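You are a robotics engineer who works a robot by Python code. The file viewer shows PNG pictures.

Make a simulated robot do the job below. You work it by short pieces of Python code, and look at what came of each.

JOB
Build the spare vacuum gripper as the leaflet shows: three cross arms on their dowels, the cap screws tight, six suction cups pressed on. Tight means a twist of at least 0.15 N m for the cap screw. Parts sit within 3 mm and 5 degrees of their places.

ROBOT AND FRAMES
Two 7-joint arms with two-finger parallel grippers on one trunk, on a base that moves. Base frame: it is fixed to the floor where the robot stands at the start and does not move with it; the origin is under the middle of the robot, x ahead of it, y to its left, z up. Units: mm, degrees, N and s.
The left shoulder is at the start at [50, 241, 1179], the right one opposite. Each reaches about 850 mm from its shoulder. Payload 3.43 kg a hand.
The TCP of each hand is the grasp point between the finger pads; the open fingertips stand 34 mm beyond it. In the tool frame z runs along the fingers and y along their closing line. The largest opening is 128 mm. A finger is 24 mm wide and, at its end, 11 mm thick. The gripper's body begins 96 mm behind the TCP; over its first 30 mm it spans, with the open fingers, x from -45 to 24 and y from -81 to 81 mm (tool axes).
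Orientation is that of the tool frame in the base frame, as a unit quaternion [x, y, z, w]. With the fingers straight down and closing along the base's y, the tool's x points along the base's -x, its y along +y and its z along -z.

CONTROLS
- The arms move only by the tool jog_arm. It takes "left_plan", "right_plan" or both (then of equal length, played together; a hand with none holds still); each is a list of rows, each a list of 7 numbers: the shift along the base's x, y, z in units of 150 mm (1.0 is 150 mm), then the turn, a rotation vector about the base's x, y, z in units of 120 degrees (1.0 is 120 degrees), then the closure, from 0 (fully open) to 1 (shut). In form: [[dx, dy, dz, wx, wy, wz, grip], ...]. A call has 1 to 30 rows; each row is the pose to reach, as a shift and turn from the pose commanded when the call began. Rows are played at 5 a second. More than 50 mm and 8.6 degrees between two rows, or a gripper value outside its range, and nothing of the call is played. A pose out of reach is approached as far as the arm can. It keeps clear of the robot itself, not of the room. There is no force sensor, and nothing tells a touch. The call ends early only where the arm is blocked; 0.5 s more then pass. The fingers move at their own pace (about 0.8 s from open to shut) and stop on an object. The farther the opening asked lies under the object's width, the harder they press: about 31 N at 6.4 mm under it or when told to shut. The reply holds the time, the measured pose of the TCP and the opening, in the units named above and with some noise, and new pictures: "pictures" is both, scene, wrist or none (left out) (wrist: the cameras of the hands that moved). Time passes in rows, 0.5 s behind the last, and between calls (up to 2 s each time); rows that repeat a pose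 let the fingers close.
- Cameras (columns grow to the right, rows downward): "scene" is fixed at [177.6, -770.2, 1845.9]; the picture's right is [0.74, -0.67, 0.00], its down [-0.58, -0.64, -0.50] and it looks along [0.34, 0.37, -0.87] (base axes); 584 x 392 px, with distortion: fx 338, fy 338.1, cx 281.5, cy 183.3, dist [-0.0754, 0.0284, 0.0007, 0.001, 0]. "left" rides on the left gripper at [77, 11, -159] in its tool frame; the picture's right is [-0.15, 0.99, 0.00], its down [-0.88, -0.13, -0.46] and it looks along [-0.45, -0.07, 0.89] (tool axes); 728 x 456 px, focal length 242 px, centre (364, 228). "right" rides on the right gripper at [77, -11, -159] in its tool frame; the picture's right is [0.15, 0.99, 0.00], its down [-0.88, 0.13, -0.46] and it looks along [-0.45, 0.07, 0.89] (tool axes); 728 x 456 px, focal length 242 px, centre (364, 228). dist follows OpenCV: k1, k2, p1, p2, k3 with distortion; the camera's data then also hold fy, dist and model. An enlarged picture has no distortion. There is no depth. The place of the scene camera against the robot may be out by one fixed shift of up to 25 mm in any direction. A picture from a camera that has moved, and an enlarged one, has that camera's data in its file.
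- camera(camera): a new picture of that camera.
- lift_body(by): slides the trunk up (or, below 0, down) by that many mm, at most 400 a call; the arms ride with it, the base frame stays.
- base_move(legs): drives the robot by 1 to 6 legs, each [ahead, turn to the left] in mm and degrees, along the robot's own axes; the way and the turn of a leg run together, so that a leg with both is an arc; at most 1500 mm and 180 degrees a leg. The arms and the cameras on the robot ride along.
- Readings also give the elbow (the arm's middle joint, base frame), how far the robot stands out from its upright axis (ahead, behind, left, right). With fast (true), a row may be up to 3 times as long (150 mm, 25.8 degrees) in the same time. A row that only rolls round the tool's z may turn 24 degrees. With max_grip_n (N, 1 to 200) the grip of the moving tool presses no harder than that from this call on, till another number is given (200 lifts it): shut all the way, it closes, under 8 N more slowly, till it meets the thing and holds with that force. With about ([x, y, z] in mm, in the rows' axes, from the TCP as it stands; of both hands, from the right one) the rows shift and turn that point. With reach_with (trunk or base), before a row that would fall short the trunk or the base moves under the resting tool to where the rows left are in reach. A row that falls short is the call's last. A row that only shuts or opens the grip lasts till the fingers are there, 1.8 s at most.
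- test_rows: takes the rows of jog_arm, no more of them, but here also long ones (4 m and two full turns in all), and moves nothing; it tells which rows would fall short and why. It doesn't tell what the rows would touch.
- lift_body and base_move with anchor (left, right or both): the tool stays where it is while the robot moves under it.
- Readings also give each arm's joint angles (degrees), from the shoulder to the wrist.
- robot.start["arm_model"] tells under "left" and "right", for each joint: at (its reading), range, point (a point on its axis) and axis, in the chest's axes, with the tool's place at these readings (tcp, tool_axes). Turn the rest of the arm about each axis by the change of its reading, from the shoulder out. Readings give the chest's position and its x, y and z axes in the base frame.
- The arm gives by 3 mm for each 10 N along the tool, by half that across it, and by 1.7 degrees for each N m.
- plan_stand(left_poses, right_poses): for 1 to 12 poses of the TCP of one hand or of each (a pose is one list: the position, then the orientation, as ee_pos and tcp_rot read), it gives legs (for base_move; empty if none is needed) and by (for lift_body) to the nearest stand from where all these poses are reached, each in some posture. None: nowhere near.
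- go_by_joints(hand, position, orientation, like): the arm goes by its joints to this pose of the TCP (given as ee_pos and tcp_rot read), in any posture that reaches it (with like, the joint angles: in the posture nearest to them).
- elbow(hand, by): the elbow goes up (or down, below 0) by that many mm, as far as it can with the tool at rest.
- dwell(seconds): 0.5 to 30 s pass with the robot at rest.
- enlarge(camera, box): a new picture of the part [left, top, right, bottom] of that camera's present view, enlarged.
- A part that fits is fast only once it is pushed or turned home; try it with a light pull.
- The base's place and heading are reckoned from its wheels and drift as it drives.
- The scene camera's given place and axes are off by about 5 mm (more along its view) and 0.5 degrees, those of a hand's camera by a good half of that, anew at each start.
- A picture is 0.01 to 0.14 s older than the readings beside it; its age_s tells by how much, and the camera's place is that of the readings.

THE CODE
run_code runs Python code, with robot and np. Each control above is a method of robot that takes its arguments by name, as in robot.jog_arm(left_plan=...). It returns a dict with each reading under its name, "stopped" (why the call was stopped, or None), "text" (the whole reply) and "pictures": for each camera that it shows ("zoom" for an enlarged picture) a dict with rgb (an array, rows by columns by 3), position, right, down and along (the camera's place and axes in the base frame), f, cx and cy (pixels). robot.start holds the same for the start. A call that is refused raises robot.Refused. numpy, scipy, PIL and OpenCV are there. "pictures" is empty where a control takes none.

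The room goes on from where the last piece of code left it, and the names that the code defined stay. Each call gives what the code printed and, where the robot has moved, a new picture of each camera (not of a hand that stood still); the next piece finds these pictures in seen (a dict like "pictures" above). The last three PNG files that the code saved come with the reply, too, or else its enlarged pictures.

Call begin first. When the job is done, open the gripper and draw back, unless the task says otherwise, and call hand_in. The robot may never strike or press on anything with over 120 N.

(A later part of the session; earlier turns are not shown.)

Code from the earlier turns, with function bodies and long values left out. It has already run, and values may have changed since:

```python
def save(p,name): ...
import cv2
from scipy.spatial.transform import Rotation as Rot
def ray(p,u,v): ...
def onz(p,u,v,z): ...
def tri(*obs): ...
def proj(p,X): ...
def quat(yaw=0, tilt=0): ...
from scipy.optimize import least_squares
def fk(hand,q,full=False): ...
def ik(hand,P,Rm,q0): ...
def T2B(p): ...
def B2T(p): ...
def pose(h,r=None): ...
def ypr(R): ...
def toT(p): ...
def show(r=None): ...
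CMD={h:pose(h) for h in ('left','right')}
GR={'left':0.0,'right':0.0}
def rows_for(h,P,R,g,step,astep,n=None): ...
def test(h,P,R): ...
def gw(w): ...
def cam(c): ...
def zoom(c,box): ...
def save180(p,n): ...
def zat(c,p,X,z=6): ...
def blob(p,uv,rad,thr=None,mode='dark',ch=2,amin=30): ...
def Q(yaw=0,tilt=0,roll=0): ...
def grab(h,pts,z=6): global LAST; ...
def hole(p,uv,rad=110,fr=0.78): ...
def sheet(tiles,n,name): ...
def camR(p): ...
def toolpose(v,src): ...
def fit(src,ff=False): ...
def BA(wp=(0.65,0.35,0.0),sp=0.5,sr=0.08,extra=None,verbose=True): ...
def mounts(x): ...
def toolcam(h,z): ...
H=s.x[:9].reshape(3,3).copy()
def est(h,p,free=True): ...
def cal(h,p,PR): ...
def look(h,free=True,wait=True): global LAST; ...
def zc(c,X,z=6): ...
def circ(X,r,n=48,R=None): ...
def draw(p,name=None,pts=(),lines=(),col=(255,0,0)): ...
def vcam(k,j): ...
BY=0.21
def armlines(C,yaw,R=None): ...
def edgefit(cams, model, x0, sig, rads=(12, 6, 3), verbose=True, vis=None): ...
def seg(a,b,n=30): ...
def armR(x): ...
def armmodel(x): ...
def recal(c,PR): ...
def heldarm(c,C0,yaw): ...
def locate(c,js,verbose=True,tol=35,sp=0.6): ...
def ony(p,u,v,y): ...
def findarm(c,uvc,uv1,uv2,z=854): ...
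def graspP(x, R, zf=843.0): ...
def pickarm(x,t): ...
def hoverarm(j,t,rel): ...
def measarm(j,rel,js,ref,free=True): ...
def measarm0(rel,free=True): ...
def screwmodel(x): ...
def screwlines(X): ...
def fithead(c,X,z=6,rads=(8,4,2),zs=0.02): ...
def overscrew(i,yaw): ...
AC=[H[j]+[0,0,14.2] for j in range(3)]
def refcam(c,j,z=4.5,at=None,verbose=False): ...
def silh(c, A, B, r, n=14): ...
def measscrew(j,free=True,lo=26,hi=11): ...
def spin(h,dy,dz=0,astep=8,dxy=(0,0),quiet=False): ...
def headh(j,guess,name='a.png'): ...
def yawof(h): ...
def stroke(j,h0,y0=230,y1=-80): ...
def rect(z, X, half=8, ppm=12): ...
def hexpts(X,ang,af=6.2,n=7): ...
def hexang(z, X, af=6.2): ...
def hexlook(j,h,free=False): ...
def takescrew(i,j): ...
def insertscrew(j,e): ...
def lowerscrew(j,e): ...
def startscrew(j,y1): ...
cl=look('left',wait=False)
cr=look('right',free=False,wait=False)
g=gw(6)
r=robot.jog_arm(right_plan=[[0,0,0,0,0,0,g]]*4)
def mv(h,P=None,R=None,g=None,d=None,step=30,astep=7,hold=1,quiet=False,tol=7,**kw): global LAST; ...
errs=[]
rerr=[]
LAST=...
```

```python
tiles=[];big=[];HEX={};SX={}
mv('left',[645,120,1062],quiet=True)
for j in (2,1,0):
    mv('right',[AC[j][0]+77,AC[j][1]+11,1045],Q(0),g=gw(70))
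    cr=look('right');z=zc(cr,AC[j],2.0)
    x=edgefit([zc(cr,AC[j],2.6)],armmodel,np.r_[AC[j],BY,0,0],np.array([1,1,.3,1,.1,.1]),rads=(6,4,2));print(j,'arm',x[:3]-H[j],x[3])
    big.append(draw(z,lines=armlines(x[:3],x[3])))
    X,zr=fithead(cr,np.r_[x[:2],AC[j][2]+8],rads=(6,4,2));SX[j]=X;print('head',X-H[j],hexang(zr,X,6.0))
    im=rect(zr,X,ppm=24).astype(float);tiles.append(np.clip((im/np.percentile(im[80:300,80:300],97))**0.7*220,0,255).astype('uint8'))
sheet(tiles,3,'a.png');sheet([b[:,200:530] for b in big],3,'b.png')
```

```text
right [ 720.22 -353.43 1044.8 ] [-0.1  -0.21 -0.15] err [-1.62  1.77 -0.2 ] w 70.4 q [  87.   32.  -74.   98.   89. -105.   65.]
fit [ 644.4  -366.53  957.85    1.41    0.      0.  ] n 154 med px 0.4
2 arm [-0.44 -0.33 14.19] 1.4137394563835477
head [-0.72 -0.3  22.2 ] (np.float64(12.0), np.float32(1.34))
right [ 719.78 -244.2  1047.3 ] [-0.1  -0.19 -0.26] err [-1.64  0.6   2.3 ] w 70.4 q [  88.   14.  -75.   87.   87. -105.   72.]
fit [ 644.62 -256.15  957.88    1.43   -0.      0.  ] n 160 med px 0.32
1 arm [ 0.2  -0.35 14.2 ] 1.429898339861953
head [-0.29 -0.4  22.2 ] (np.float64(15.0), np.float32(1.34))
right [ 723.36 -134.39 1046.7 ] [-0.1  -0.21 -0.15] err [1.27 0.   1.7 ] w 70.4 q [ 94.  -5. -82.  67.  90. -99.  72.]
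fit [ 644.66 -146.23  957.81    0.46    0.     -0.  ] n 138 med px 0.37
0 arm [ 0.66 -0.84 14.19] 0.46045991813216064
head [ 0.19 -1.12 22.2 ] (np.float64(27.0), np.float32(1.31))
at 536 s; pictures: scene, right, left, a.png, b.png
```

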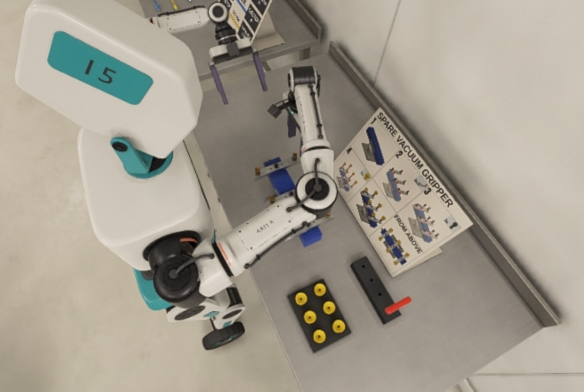

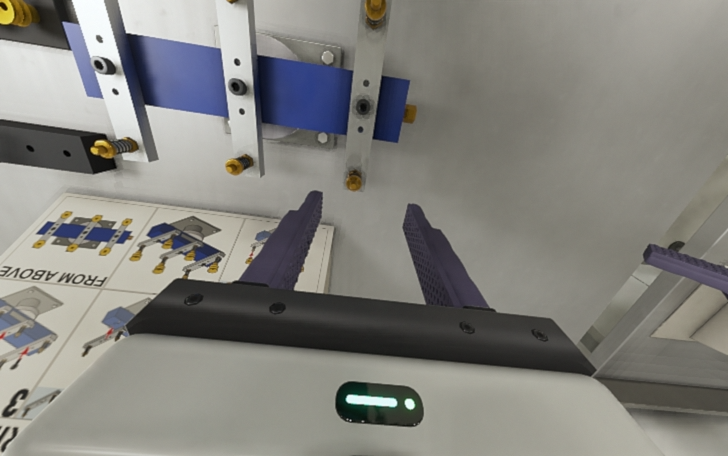

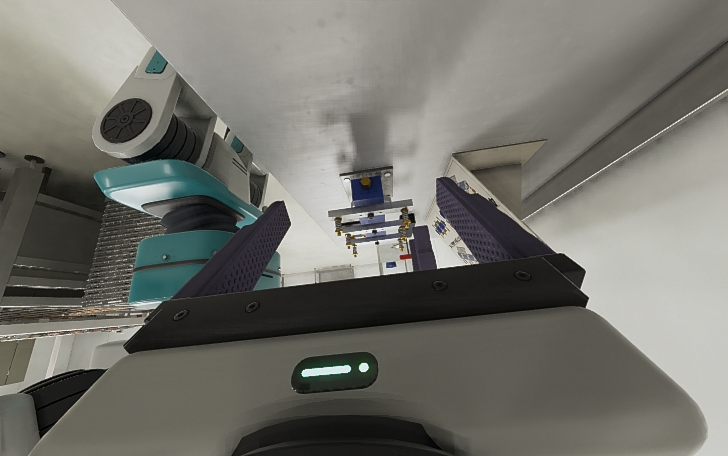

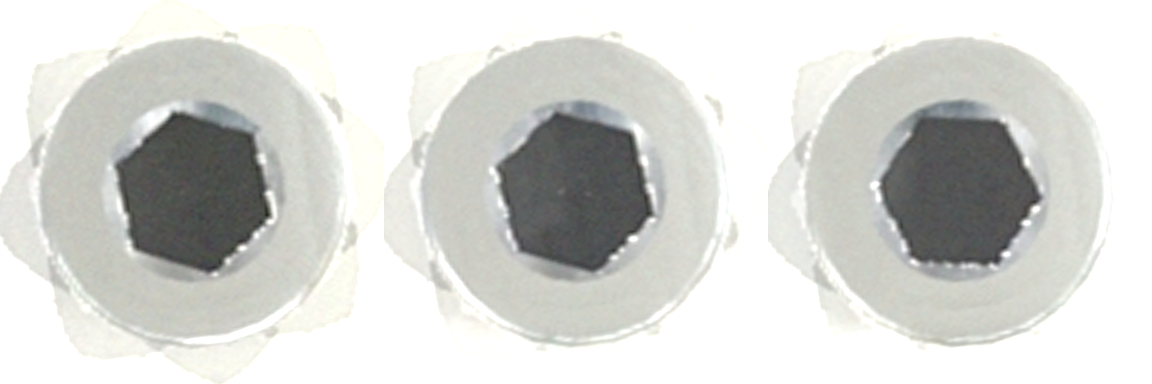

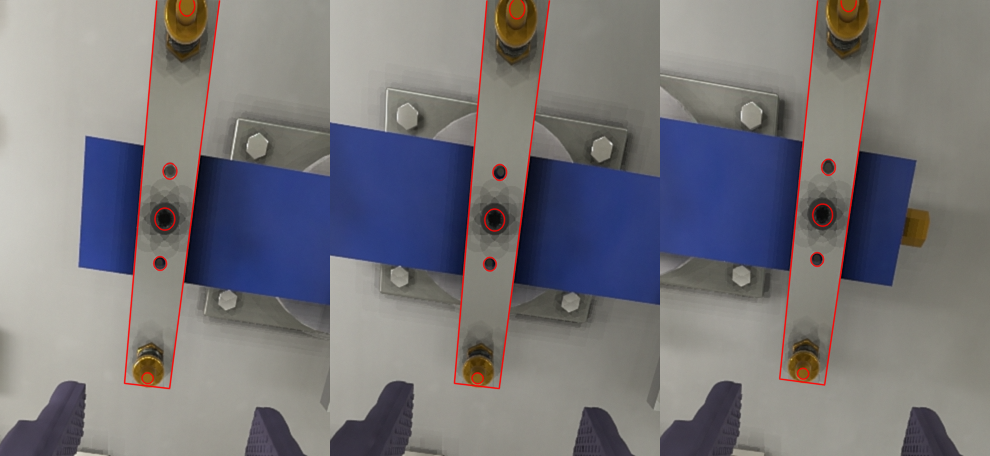

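```python
HEX={2:12,1:15,0:27};AY={2:1.41,1:1.43,0:0.46}
K0=np.array([754.5,-665.5,957.])
KV=[]
mv('right',[700,-480,1060],Q(0),quiet=True)
for P,a in (([740,-590,1020],(-90,35)),([690,-665,1030],(0,35)),([831,-654,1060],(0,0))):
    mv('right',P,Q(*a),g=gw(100));c=look('right');KV.append((c,zc(c,K0+[0,0,-20],2.2)))
sheet([np.asarray(v[1]['rgb']) for v in KV],2,'a.png')
```

```text
right [ 739.01 -590.52 1020.3 ] [-90.09  34.83   0.11] err [-0.99 -0.52  0.3 ] w 99.6 q [ 106.   45. -112.   98.   77. -105.  139.]
right [ 689.99 -662.64 1030.9 ] [-0.08 35.35  0.15] err [-0.01  2.36  0.9 ] w 99.6 q [ 119.  102. -113.  124.   74.  -66.   26.]
right [ 829.42 -652.91 1060.5 ] [0.37 0.21 0.15] err [-1.58  1.09  0.5 ] w 99.6 q [ 109.   45. -112.   54.  106.  -91.    6.]
at 549 s; pictures: scene, right, a.png
```

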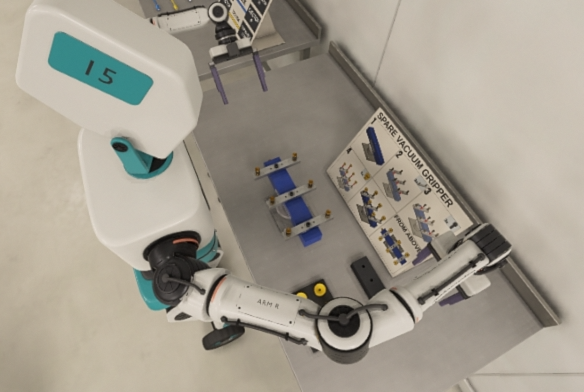

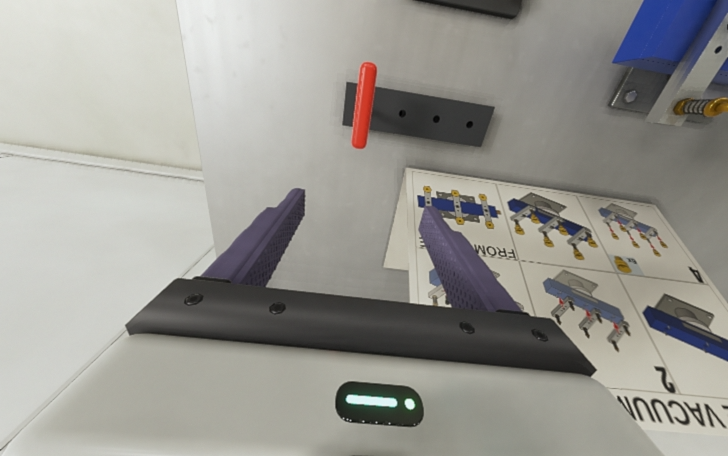

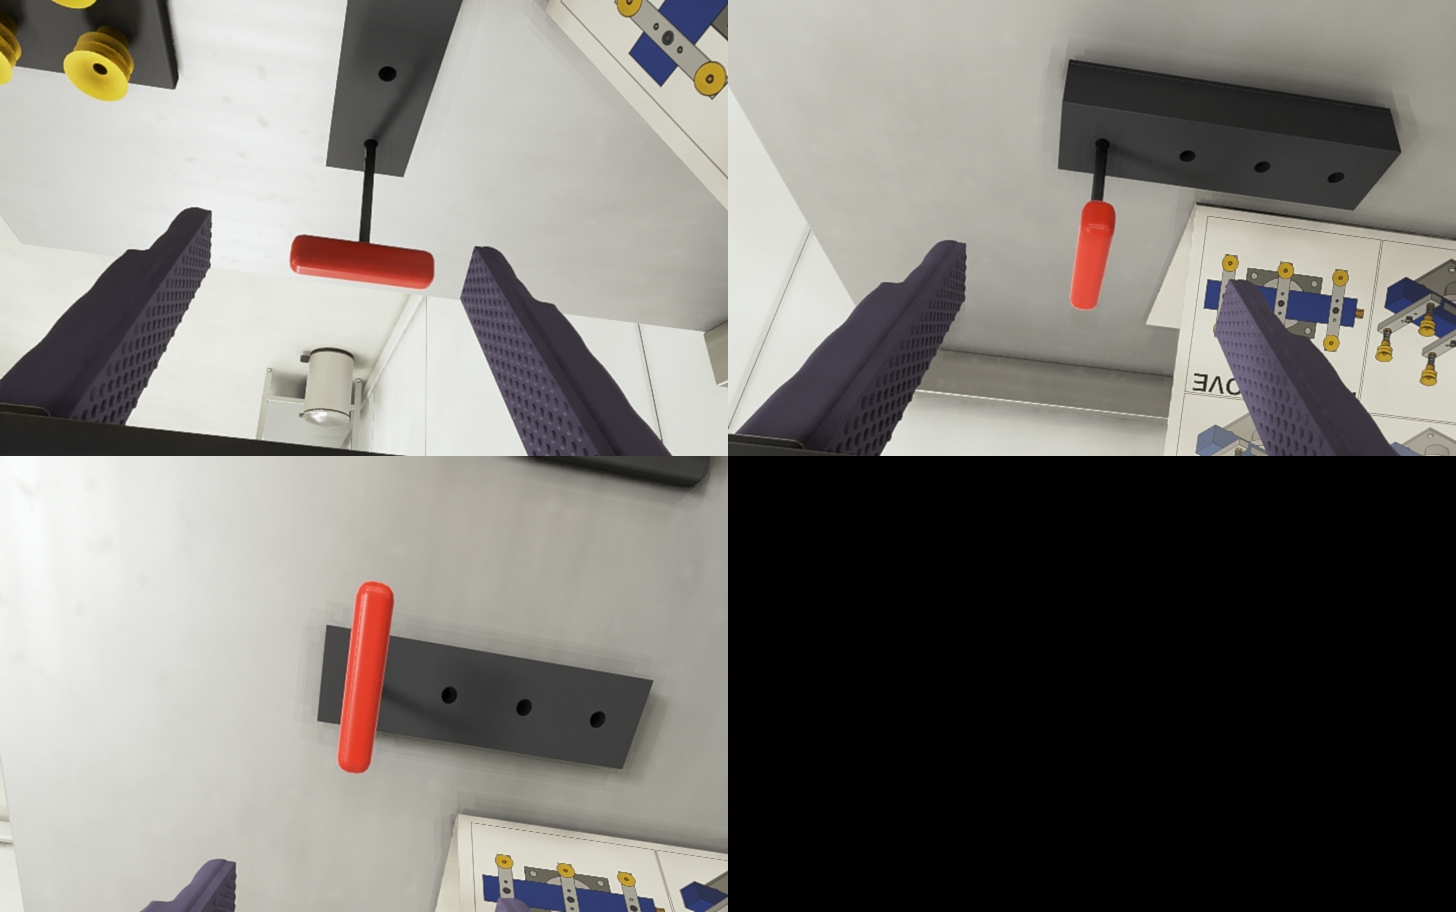

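```python
def hullplanes(p,mask,n=72):
    cs,_=cv2.findContours(mask.astype('uint8'),cv2.RETR_EXTERNAL,cv2.CHAIN_APPROX_NONE);c=max(cs,key=cv2.contourArea)[:,0,:].astype(float);out=[]
    r=cv2.minAreaRect(c.astype('float32'));angs=np.r_[np.linspace(0,360,n,endpoint=False),r[2]+np.arange(4)*90]
    for a in np.radians(angs):
        m=np.array([np.cos(a),np.sin(a)]);q=c[(c@m).argmax()]+0.5*m;t=np.array([-m[1],m[0]])
        _,d1=ray(p,*(q-t*10));_,d2=ray(p,*(q+t*10));N=np.cross(d1,d2);N/=np.linalg.norm(N)
        if N@ray(p,*(q+m*10))[1]<0:N=-N
        out.append(np.r_[N,N@p['position']])
    return np.array(out)
def redmask(p):
    im=np.asarray(p['rgb']).astype(float);return (im[...,0]>1.5*im[...,1]+10)&(im[...,0]>1.5*im[...,2]+10)&(np.abs(im[...,1]-im[...,2])<0.25*im[...,0])
PL=np.vstack([hullplanes(v[1],redmask(v[1])) for v in KV])
def fbox(x):
    R=Rot.from_euler('ZYX',x[3:6],degrees=True);N=R.inv().apply(PL[:,:3])
    return PL[:,:3]@x[:3]+np.abs(N)@(x[6:9]-x[9])+x[9]-PL[:,3]
s_=least_squares(lambda x:np.r_[fbox(x),0.05*x[4:6]],np.r_[K0,0,0,0,40,8,10,4],loss='soft_l1',f_scale=.3);print(s_.x,np.std(s_.fun));KX=s_.x
a,b=KV[0][1],KV[1][1]
print('hole',tri((a,370.5,145),(b,374,145)),'shaft top',tri((a,364.5,241),(b,369,223)))
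z=zc(KV[2][0],K0);save(z,'b.png')
```

```text
[ 754.09 -665.09  957.86    0.59   -0.66    5.8    37.12    7.56    9.2     5.28] 0.45021133730885005
hole (array([ 754.42, -665.08,  877.02]), array([0.42, 0.42])) shaft top (array([ 752.79, -665.4 ,  940.27]), array([4.76, 4.76]))
at 549 s; pictures: b.png
```

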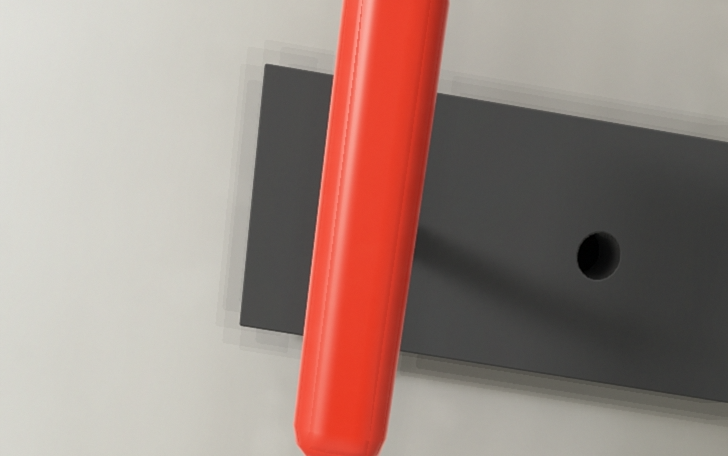

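```python
KP=np.array([754.3,-665.1,968.])
mv('right',[KP[0],KP[1],1030],Q(0.5),g=gw(45))
mv('right',KP,step=12)
c=look('right');print(c['PR'][0]);z=zc(c,KX[:3],2.5)
PL=hullplanes(z,redmask(z));s_=least_squares(lambda x:fbox(np.r_[x[:2],KX[2],x[2],0,0,KX[6:]]),np.r_[KX[:2],0.5],loss='soft_l1',f_scale=.3);print(s_.x,np.std(s_.fun),'d',s_.x[:2]-c['PR'][0][:2])
save(z,'a.png')
```

```text
right [ 752.81 -666.41 1030.7 ] [ 0.71 -0.    0.  ] err [-1.49 -1.31  0.7 ] w 45.6 q [ 114.   62. -115.   80.  101.  -88.   14.]
right [ 754.42 -665.25  968.2 ] [ 0.71  0.02 -0.11] err [ 0.12 -0.15  0.2 ] w 45.6 q [ 109.   62. -118.   81.  100.  -80.   15.]
[ 754.66 -664.83  968.02]
[ 753.64 -666.62    0.21] 0.11838026405117746 d [-1.02 -1.79]
at 553 s; pictures: scene, right, a.png
```

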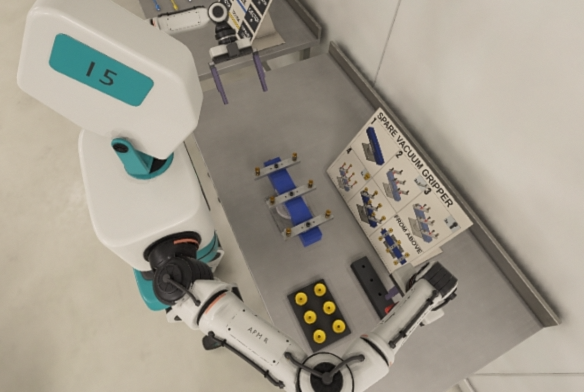

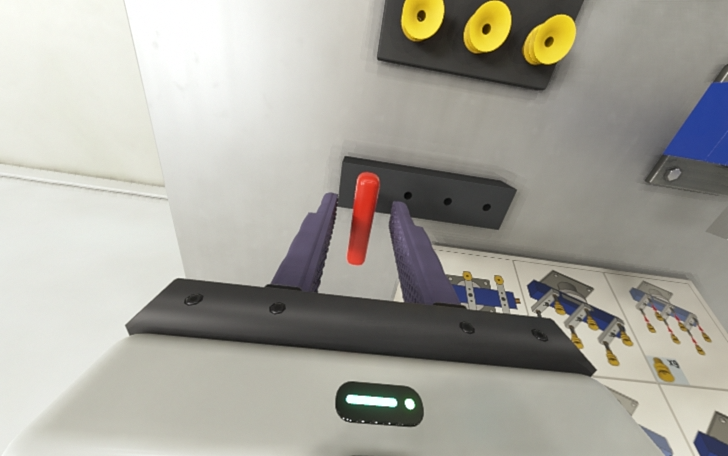

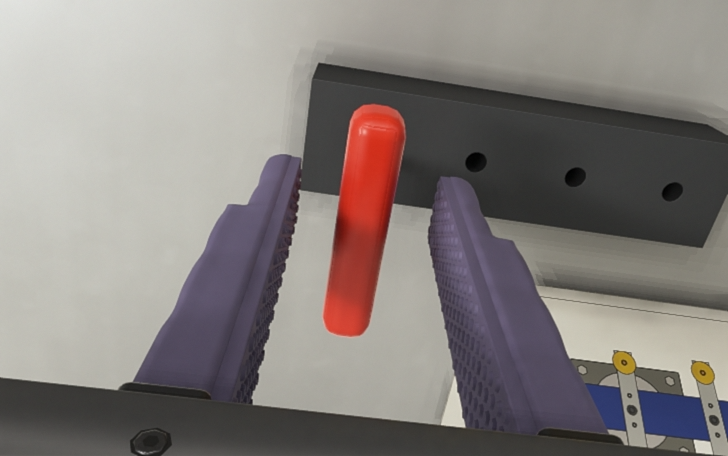

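```python
mv('right',d=[-0.7,-1.3,0],R=Q(0.3))
c=look('right');z=zc(c,KX[:3],2.5)
PL=hullplanes(z,redmask(z));s_=least_squares(lambda x:fbox(np.r_[x[:2],KX[2],x[2],0,0,KX[6:]]),np.r_[KX[:2],0.5],loss='soft_l1',f_scale=.3);print(s_.x,np.std(s_.fun),'d',s_.x[:2]-c['PR'][0][:2])
mv('right',g=1.0,hold=3)
KHOME=(CMD['right'][0].copy(),CMD['right'][1])
c=look('right');KREF=(c,zc(c,[754.3,-570.6,875.8],3))
mv('right',d=[0,0,45],step=5)
mv('right',d=[0,0,130],step=25)
mv('left',[645,-140,1062],Q(-90,45))
mv('right',[AC[2][0],AC[2][1],1130],Q(0),step=25)
cl=look('left');cr=look('right',wait=False);save(zc(cl,AC[2]+[0,0,90],2.2),'a.png');save(zc(cl,AC[2]+[0,0,35],6),'b.png')
```

```text
right [ 751.76 -666.44  968.2 ] [ 0.25 -0.    0.  ] err [-1.84 -0.04  0.2 ] w 45.6 q [ 109.   62. -118.   81.  100.  -80.   15.]
[ 753.02 -666.41    0.38] 0.11638629819473408 d [-0.11  0.11]
right [ 751.86 -666.41  968.4 ] [ 0.25  0.02 -0.11] err [-1.74 -0.01  0.4 ] w 14.9 q [ 109.   62. -118.   81.  100.  -80.   15.]
right [ 752.21 -666.19 1013.4 ] [ 0.25 -0.    0.  ] err [-1.39  0.21  0.4 ] w 14.9 q [ 113.   62. -116.   80.  101.  -87.   15.]
right [ 754.19 -667.43 1144.4 ] [ 0.25 -0.    0.  ] err [ 0.59 -1.03  1.4 ] w 14.9 q [ 124.   57. -112.   72.  104. -103.   12.]
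left [ 646.31 -139.2  1062.4 ] [-90.09  45.06  -0.08] err [1.31 0.8  0.4 ] w 127.9 q [ 70.  56. -63. 120. 108. -65. -32.]
right [ 642.98 -365.35 1130.2 ] [ 0.25 -0.    0.  ] err [-1.86  0.85  0.2 ] w 14.9 q [ 127.   39. -105.  111.  120.  -89.   68.]
at 565 s; pictures: scene, right, left, a.png, b.png
```

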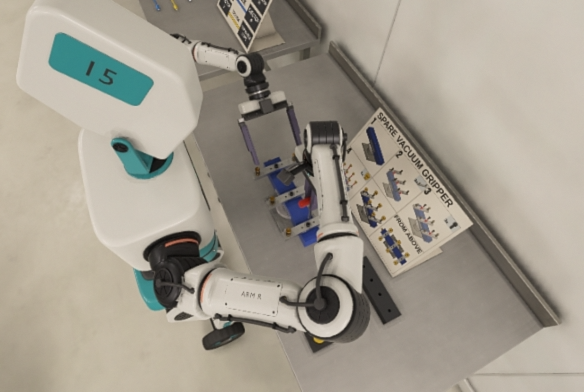

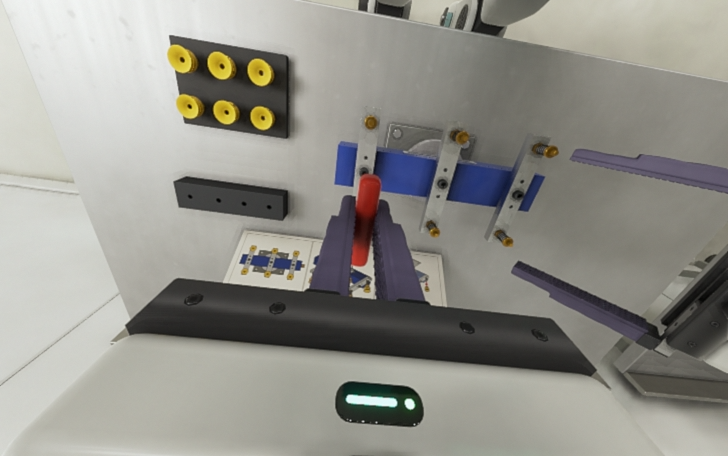

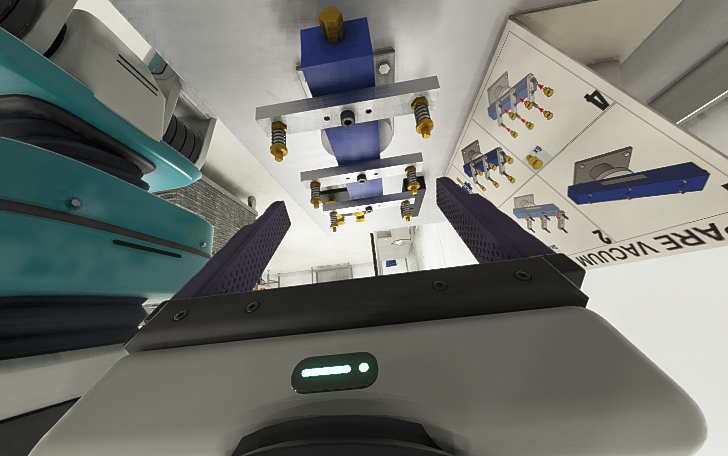

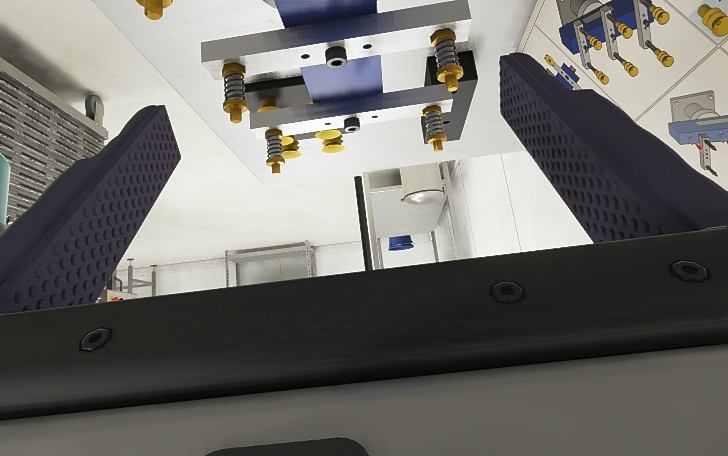

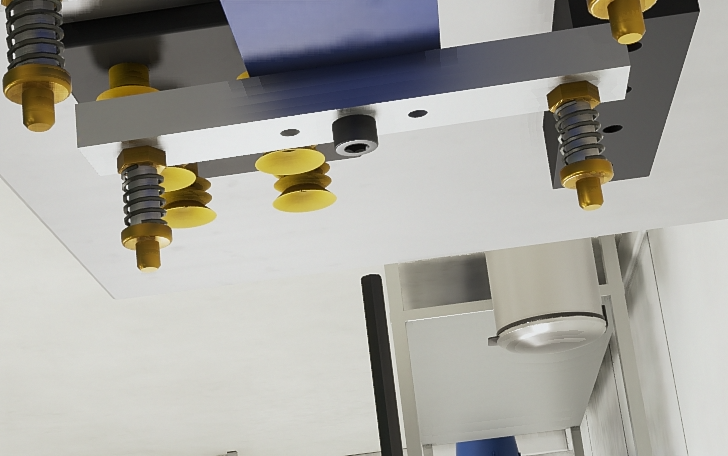

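```python
def shaft(cl,P,zlo,zhi,v,r0=3.2):
    zl=zc(cl,[P[0],v,zlo+5],6)
    m=lambda x:silh(zl,[x[0],v,zlo],[x[0]+x[2]*(zhi-zlo),v,zhi],x[1],24)
    x=edgefit([zl],m,np.array([P[0],r0,0]),np.array([5,1,.02]),rads=(9,5,3,2),verbose=False);return x,zl,m(x)
KM=[];tiles=[]
for y in (0,15,30,45,60,90,135,180):
    mv('right',[AC[2][0],AC[2][1],1125],Q(y),quiet=True)
    cr=look('right');cl=look('left',wait=False)
    P,R=cr['PR']
    x,zl,L=shaft(cl,P,P[2]-120,P[2]-95,P[1]);KM.append((y,P,R,x,cl))
    print(y,P,'shaft-tcp u',(x[0]-P[0]).round(2),'width',(2*x[1]).round(2),'slope',x[2].round(3),'cl',cl['PR'][0])
    u=proj(zl,[P[0],P[1],P[2]-112]);im=np.asarray(zl['rgb']).astype(float);im=(255*(im/255)**0.55).astype('uint8')
    tiles.append(cv2.resize(cv2.getRectSubPix(im,(60,140),tuple(u)),None,fx=3,fy=3,interpolation=cv2.INTER_CUBIC))
sheet(tiles,8,'a.png');draw(zl,'b.png',lines=L+[circ([x[0],P[1],P[2]-125],3.2)])
```

```text
0 [ 643.6  -366.57 1124.93] shaft-tcp u 0.66 width 5.86 slope 0.001 cl [ 645.78 -139.44 1061.81]
15 [ 644.93 -365.8  1125.36] shaft-tcp u 0.37 width 6.45 slope 0.001 cl [ 645.79 -139.47 1061.81]
30 [ 644.58 -366.2  1125.18] shaft-tcp u 1.07 width 6.6 slope 0.001 cl [ 645.77 -139.41 1061.81]
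45 [ 644.93 -366.35 1125.34] shaft-tcp u 0.16 width 6.27 slope 0.004 cl [ 645.75 -139.48 1061.81]
60 [ 644.89 -366.21 1125.07] shaft-tcp u 0.81 width 5.86 slope 0.0 cl [ 645.75 -139.48 1061.81]
90 [ 644.79 -366.45 1124.99] shaft-tcp u 0.14 width 6.58 slope 0.001 cl [ 645.78 -139.44 1061.81]
135 [ 644.67 -366.66 1125.22] shaft-tcp u -0.66 width 6.48 slope 0.001 cl [ 645.74 -139.45 1061.74]
180 [ 645.11 -366.09 1125.1 ] shaft-tcp u -1.87 width 5.83 slope 0.002 cl [ 645.77 -139.41 1061.81]
at 579 s; pictures: scene, right, a.png, b.png
```

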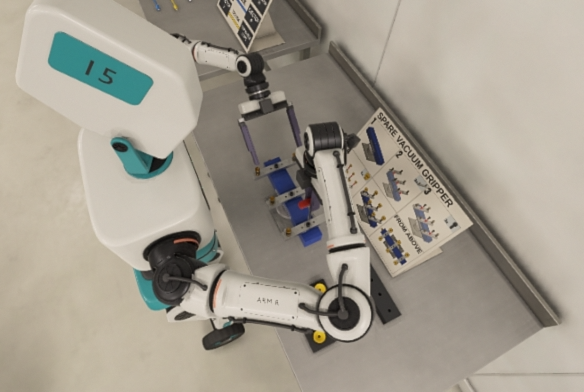

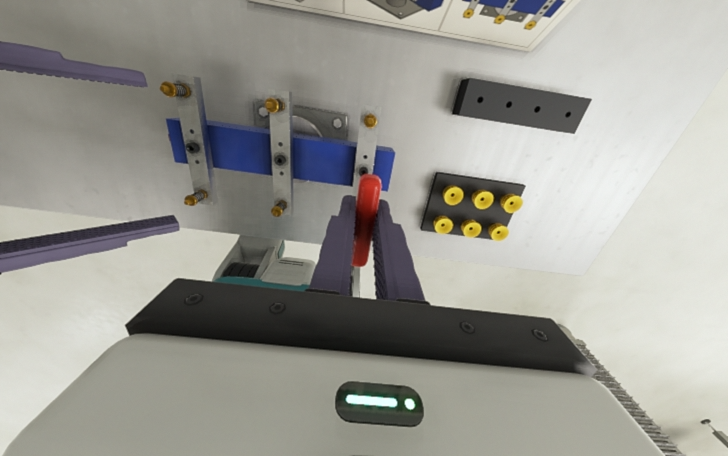

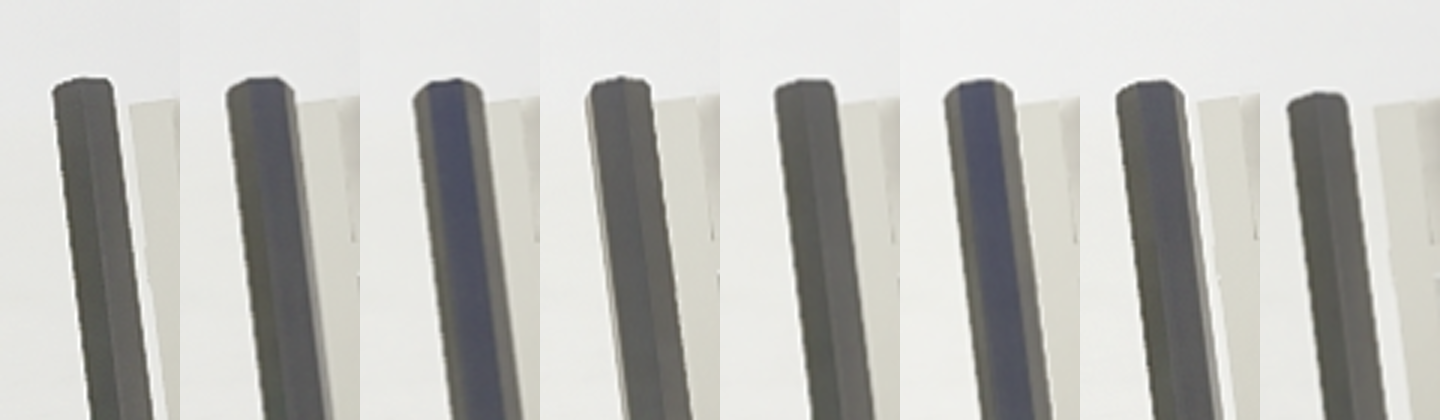

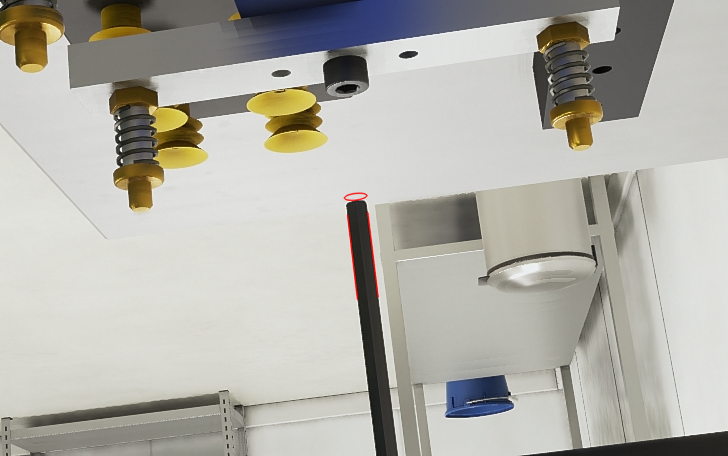

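```python
AP={2:np.r_[644.5,-366.4,957.9],1:np.r_[644.6,-256.1,957.9],0:np.r_[644.7,-145.9,957.9]}
HO={2:np.array([-.25,0,8.]),1:np.array([-.35,0,8.]),0:np.array([-.35,-.2,8.1])}
def refarm(c,j,z=4.5,at=None,vis=None):
    zz=zc(c,AP[j] if at is None else at,z)
    x=edgefit([zz],lambda x:armmodel(x)[1:],np.r_[AP[j],AY[j],0,0],np.array([.8,.8,.5,.4,.1,.1]),rads=(8,4,2),verbose=False,vis=vis)
    d=x[:3]-AP[j];return recal(c,(c['PR'][0]-d,c['PR'][1])),d,x[3]
TIP=np.array([-1.15,-0.7,123.6])   # tool frame
def keymeas(j,free=True,name='a.png'):
    cr=look('right',free=free);cl=look('left',wait=False)
    tx=cr['PR'][1].apply([1,0,0])
    cr,dr,_=refarm(cr,j,4.5,AP[j]+tx*35,vis=lambda ci,mi,X:(X-AP[j])@tx>14)
    cl,dl,ay=refarm(cl,j,5.0)
    Hd,zl=fithead(cl,AP[j]+HO[j],rads=(4,3,2),zs=0.05)
    T=cr['PR'][0]+cr['PR'][1].apply(TIP)
    x,zl,L=shaft(cl,T,max(T[2],Hd[2])+3,max(T[2],Hd[2])+20,T[1])
    print('dr',dr,'dl',dl,'head',Hd-AP[j],'| tip-head (right cam)',T-AP[j]-HO[j],' u (left cam)',(x[0]-Hd[0]).round(2),'width',(2*x[1]).round(2),'yaw',ypr(cr['PR'][1]))
    u=proj(zl,Hd+[0,0,2]);a=np.asarray(zl['rgb']).astype(float);a=(255*(a/255)**0.65).astype('uint8');zz=dict(zl);zz['rgb']=a
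    b=draw(zz,lines=[circ(Hd,6.45),circ([x[0],T[1],T[2]],2.9)])
    sheet([cv2.resize(cv2.getRectSubPix(i,(120,120),tuple(u)),None,fx=5,fy=5,interpolation=cv2.INTER_CUBIC) for i in (a,b)],2,name)
    e=T-AP[j]-HO[j];return np.array([x[0]-Hd[0],e[1],e[2]])
def keyhover(j,yaw):
    R=Q(yaw);Hd=AP[j]+HO[j]
    spin('right',yaw-yawof('right'),astep=15,quiet=True)
    mv('right',Hd+[0,0,12]-R.apply(TIP),R,step=15,quiet=True)
    mv('right',Hd+[0,0,3]-R.apply(TIP),R,step=4)
    return keymeas(j)
mv('left',[645,-195,1062],Q(-90,32))
e=keyhover(2,162)
```

```text
left [ 646.24 -194.7  1061.3 ] [-90.09  32.09   0.01] err [ 1.24  0.3  -0.7 ] w 127.9 q [ 80.  39. -70. 117.  98. -75. -14.]
right [ 645.59 -368.81 1093.5 ] [161.84   0.14  -0.07] err [ 0.46 -1.39  1.  ] w 14.9 q [107.  41. -87. 114. 107. -97. -88.]
dr [0.52 0.5  0.02] dl [0.81 0.12 0.37] head [-0.04  0.11  8.  ] | tip-head (right cam) [ 0.15 -0.57  3.57]  u (left cam) 0.59 width 5.66 yaw [161.91   0.08  -0.05]
at 583 s; pictures: scene, right, left, a.png
```

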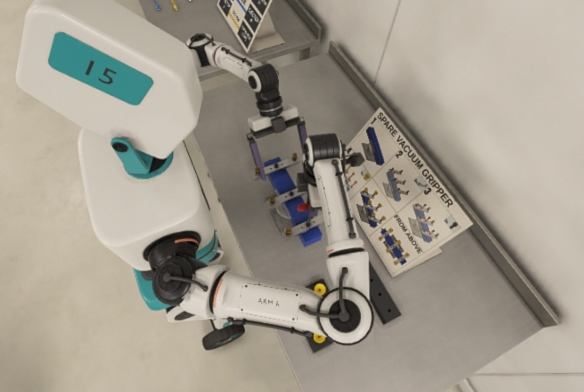

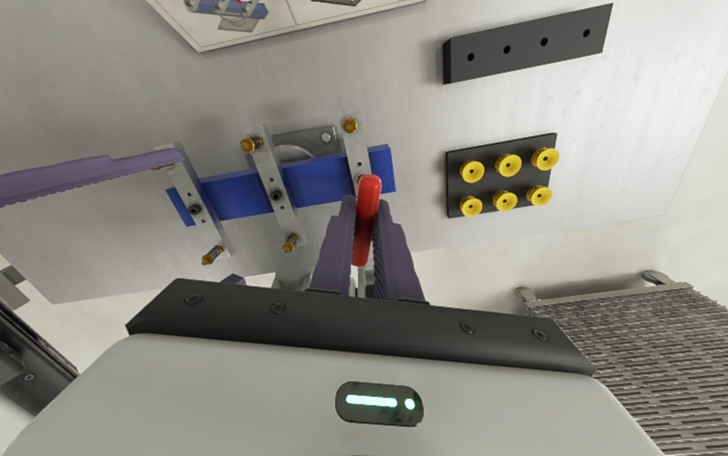

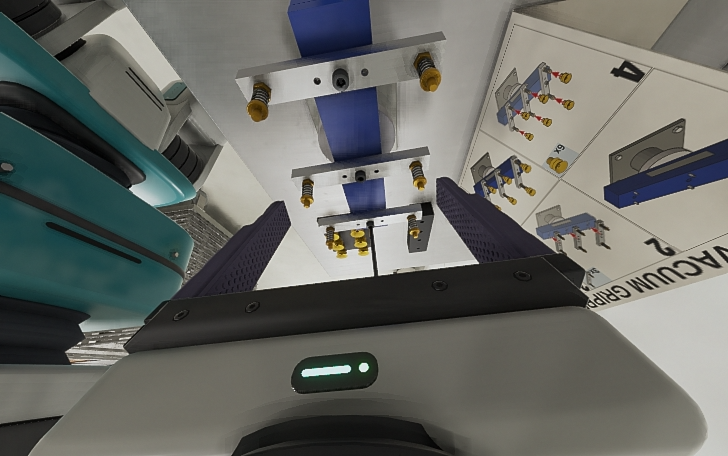

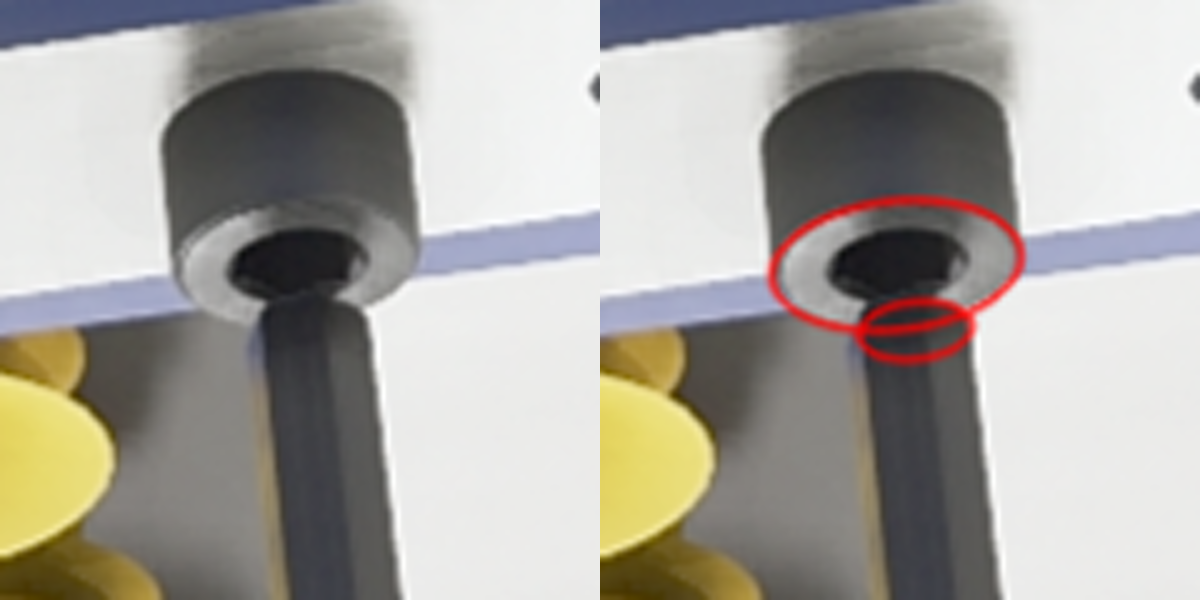

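```python
mv('right',d=[-0.1,0.2,-7],step=0.8)
e=keymeas(2,free=False);print(e,CMD['right'][0])
```

```text
right [ 644.24 -366.62 1086.4 ] [161.95   0.22  -0.29] err [-0.79  0.6   0.9 ] w 14.9 q [106.  41. -88. 114. 106. -97. -88.]
dr [-0.7   0.27  0.06] dl [0.87 0.11 0.33] head [-0.02  0.32  8.  ] | tip-head (right cam) [-0.02  1.01 -2.92]  u (left cam) 0.38 width 5.7 yaw [161.81   0.18  -0.27]
[ 0.38  1.01 -2.92] [ 645.03 -367.22 1085.5 ]
at 586 s; pictures: scene, right, a.png
```

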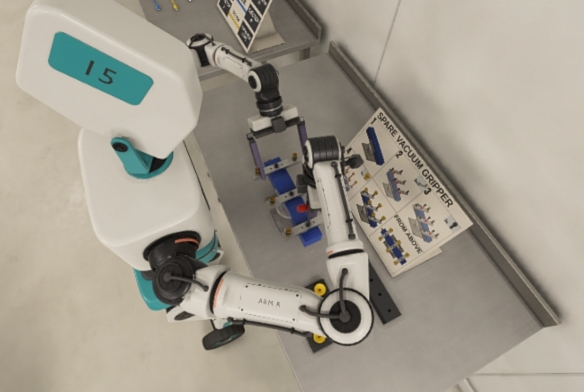

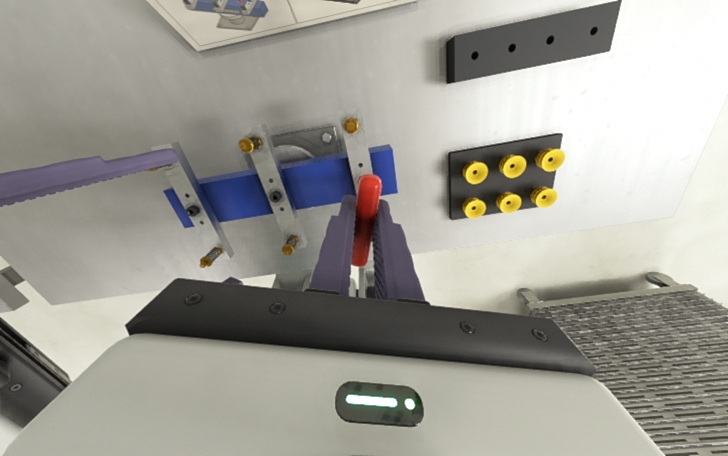

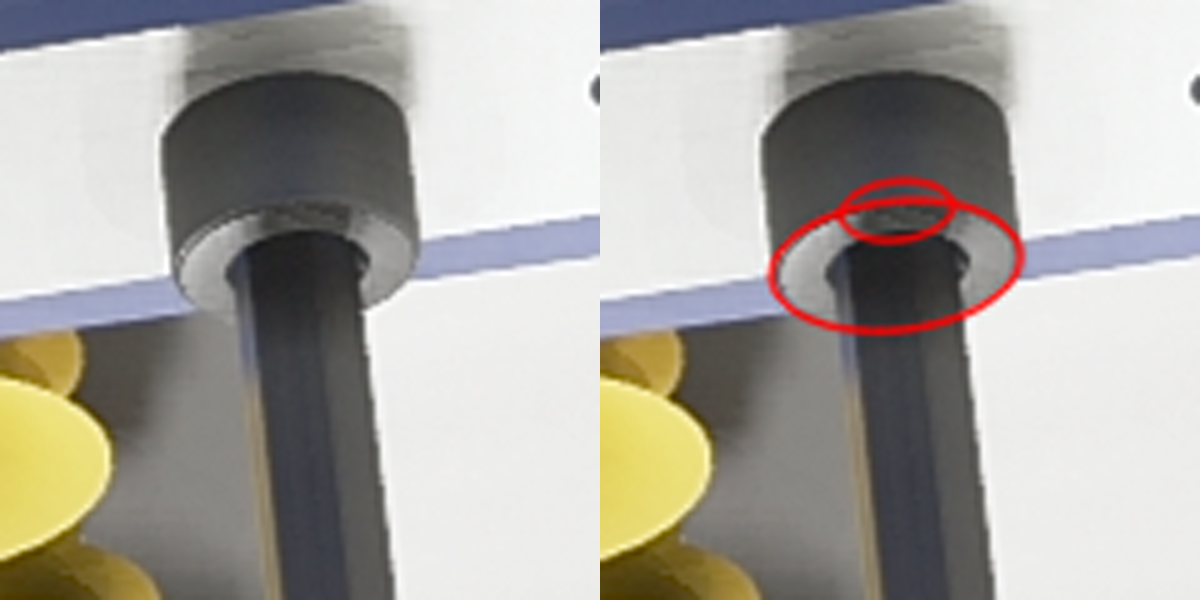

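```python
def handle_in_tool():
    z=robot.enlarge(camera='right',box=[290,165,440,275])['pictures']['zoom'];z=toolcam('right',z)
    pl=hullplanes(z,redmask(z))
    def f(x):
        R=Rot.from_euler('Z',x[2],degrees=True);N=R.inv().apply(pl[:,:3])
        return pl[:,:3]@np.r_[x[:2],x[3]]+np.abs(N)@(KX[6:9]-KX[9])+KX[9]-pl[:,3]
    s_=least_squares(f,np.array([0,0,0,10.]),loss='soft_l1',f_scale=.3);return s_.x
def keyturn(dy,astep=4,free=False):
    P,R=CMD['right'];T=P+R.apply(TIP);R2=Rot.from_euler('z',dy,degrees=True)*R
    mv('right',T-R2.apply(TIP),R2,astep=astep,quiet=True)
    cr=look('right',free=False);hx=handle_in_tool();yc=yawof('right');lag=(ypr(cr['PR'][1])[0]-yc+180)%360-180
    print(f"cmd {yc:.1f} lag {lag:.2f} w {LAST['right_gripper_width']} handle in tool {hx} key yaw {yc+lag-hx[2]:.2f} z {cr['PR'][0][2]:.1f}");return lag,hx
mv('right',d=[0,0,-3],step=0.8)
e=keymeas(2,free=False);print(e,CMD['right'][0])
l0,h0=keyturn(0)
for k in range(6):
    l,hx=keyturn(-2.5)
    if l-l0>0.7 or abs(hx[2]-h0[2])>1.0: break
```

```text
right [ 644.52 -366.53 1086.3 ] [161.84   0.36  -0.  ] err [-0.5   0.69  3.8 ] w 14.9 q [106.  41. -88. 114. 106. -97. -88.]
dr [0.16 0.43 0.03] dl [0.65 0.51 0.64] head [-0.04  0.25  8.  ] | tip-head (right cam) [ 0.04  1.01 -3.45]  u (left cam) 0.48 width 5.69 yaw [161.89   0.29  -0.06]
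[ 0.48  1.01 -3.45] [ 645.03 -367.22 1082.5 ]
cmd 162.0 lag -0.11 w 14.9 handle in tool [ 0.14  0.21 -0.7   9.58] key yaw 162.59 z 1086.1
cmd 159.5 lag 0.21 w 14.9 handle in tool [ 0.12  0.23 -0.72  9.63] key yaw 160.43 z 1086.3
cmd 157.0 lag 0.33 w 14.9 handle in tool [ 0.11  0.21 -0.66  9.71] key yaw 157.99 z 1085.5
cmd 154.5 lag 0.15 w 14.9 handle in tool [ 0.11  0.2  -0.67  9.67] key yaw 155.31 z 1085.6
cmd 152.0 lag 0.32 w 14.9 handle in tool [ 0.14  0.19 -0.7   9.61] key yaw 153.01 z 1085.5
cmd 149.5 lag 0.16 w 14.9 handle in tool [ 0.16  0.2  -0.72  9.54] key yaw 150.38 z 1085.7
cmd 147.0 lag 0.45 w 14.9 handle in tool [ 0.14  0.24 -0.77  9.62] key yaw 148.22 z 1085.3
at 595 s; pictures: scene, right, a.png
```

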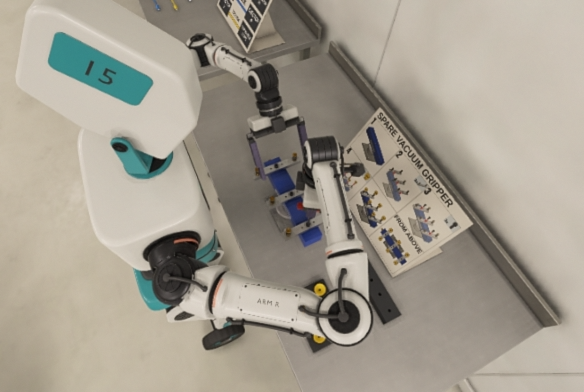

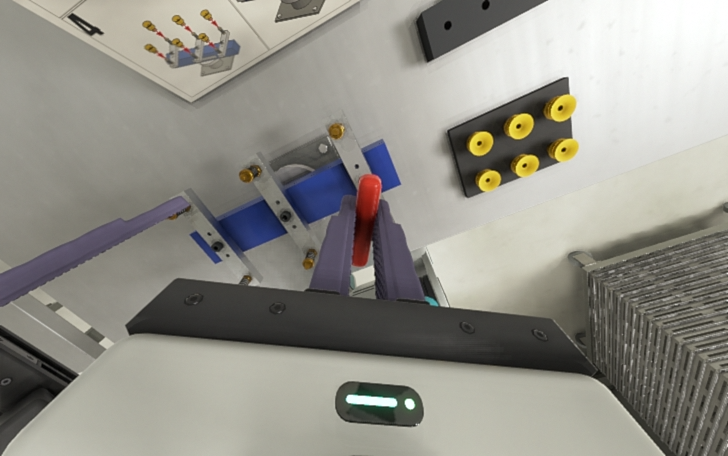

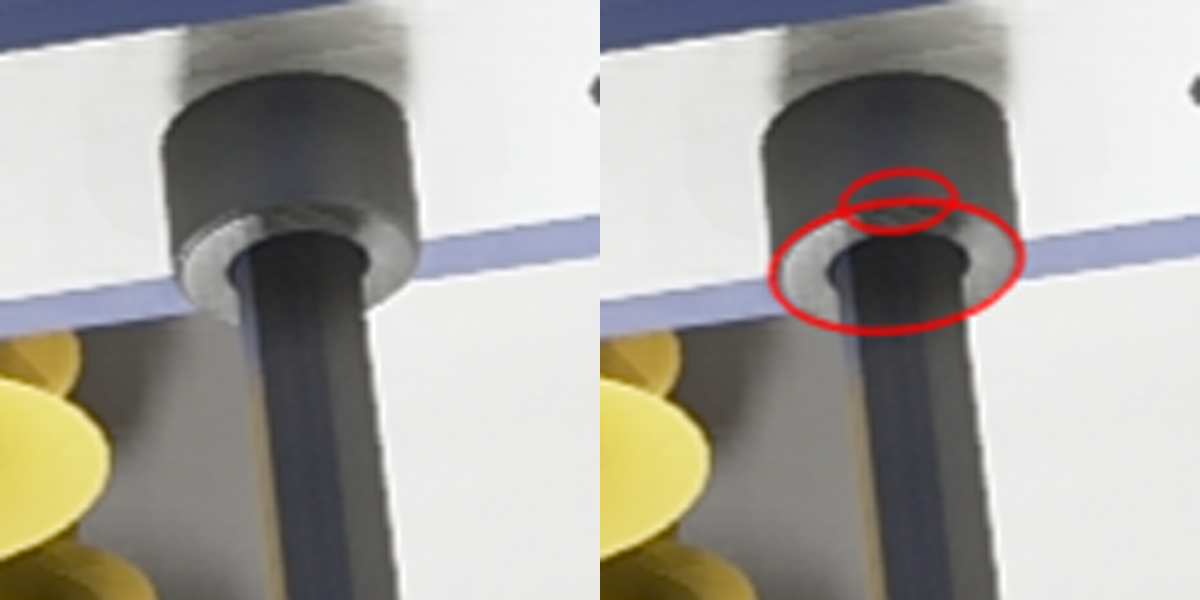

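```python
for k in range(10):
    l,hx=keyturn(-2.5)
    if l>0.85 or abs(hx[2]-h0[2])>1.0: break
```

```text
cmd 144.5 lag 0.21 w 14.9 handle in tool [ 0.14  0.26 -0.82  9.61] key yaw 145.53 z 1085.5
cmd 142.0 lag 0.25 w 14.9 handle in tool [ 0.13  0.25 -0.83  9.65] key yaw 143.08 z 1086.0
cmd 139.5 lag 0.07 w 14.9 handle in tool [ 0.12  0.24 -0.82  9.7 ] key yaw 140.39 z 1085.8
cmd 137.0 lag 0.25 w 14.9 handle in tool [ 0.15  0.24 -0.85  9.62] key yaw 138.10 z 1086.2
cmd 134.5 lag 0.56 w 14.9 handle in tool [ 0.15  0.25 -0.87  9.62] key yaw 135.93 z 1085.9
cmd 132.0 lag 0.33 w 14.9 handle in tool [ 0.2   0.22 -0.81  9.5 ] key yaw 133.14 z 1085.9
cmd 129.5 lag 0.43 w 14.9 handle in tool [ 0.19  0.22 -0.83  9.54] key yaw 130.76 z 1086.3
cmd 127.0 lag 0.61 w 14.9 handle in tool [ 0.18  0.21 -0.84  9.56] key yaw 128.45 z 1086.3
cmd 124.5 lag 0.69 w 14.9 handle in tool [ 0.15  0.25 -0.89  9.65] key yaw 126.09 z 1085.7
cmd 122.0 lag 0.60 w 14.9 handle in tool [ 0.19  0.21 -0.83  9.53] key yaw 123.43 z 1085.7
at 606 s; pictures: scene, right, 1076_zoom.png, 1080_zoom.png, 1084_zoom.png
```

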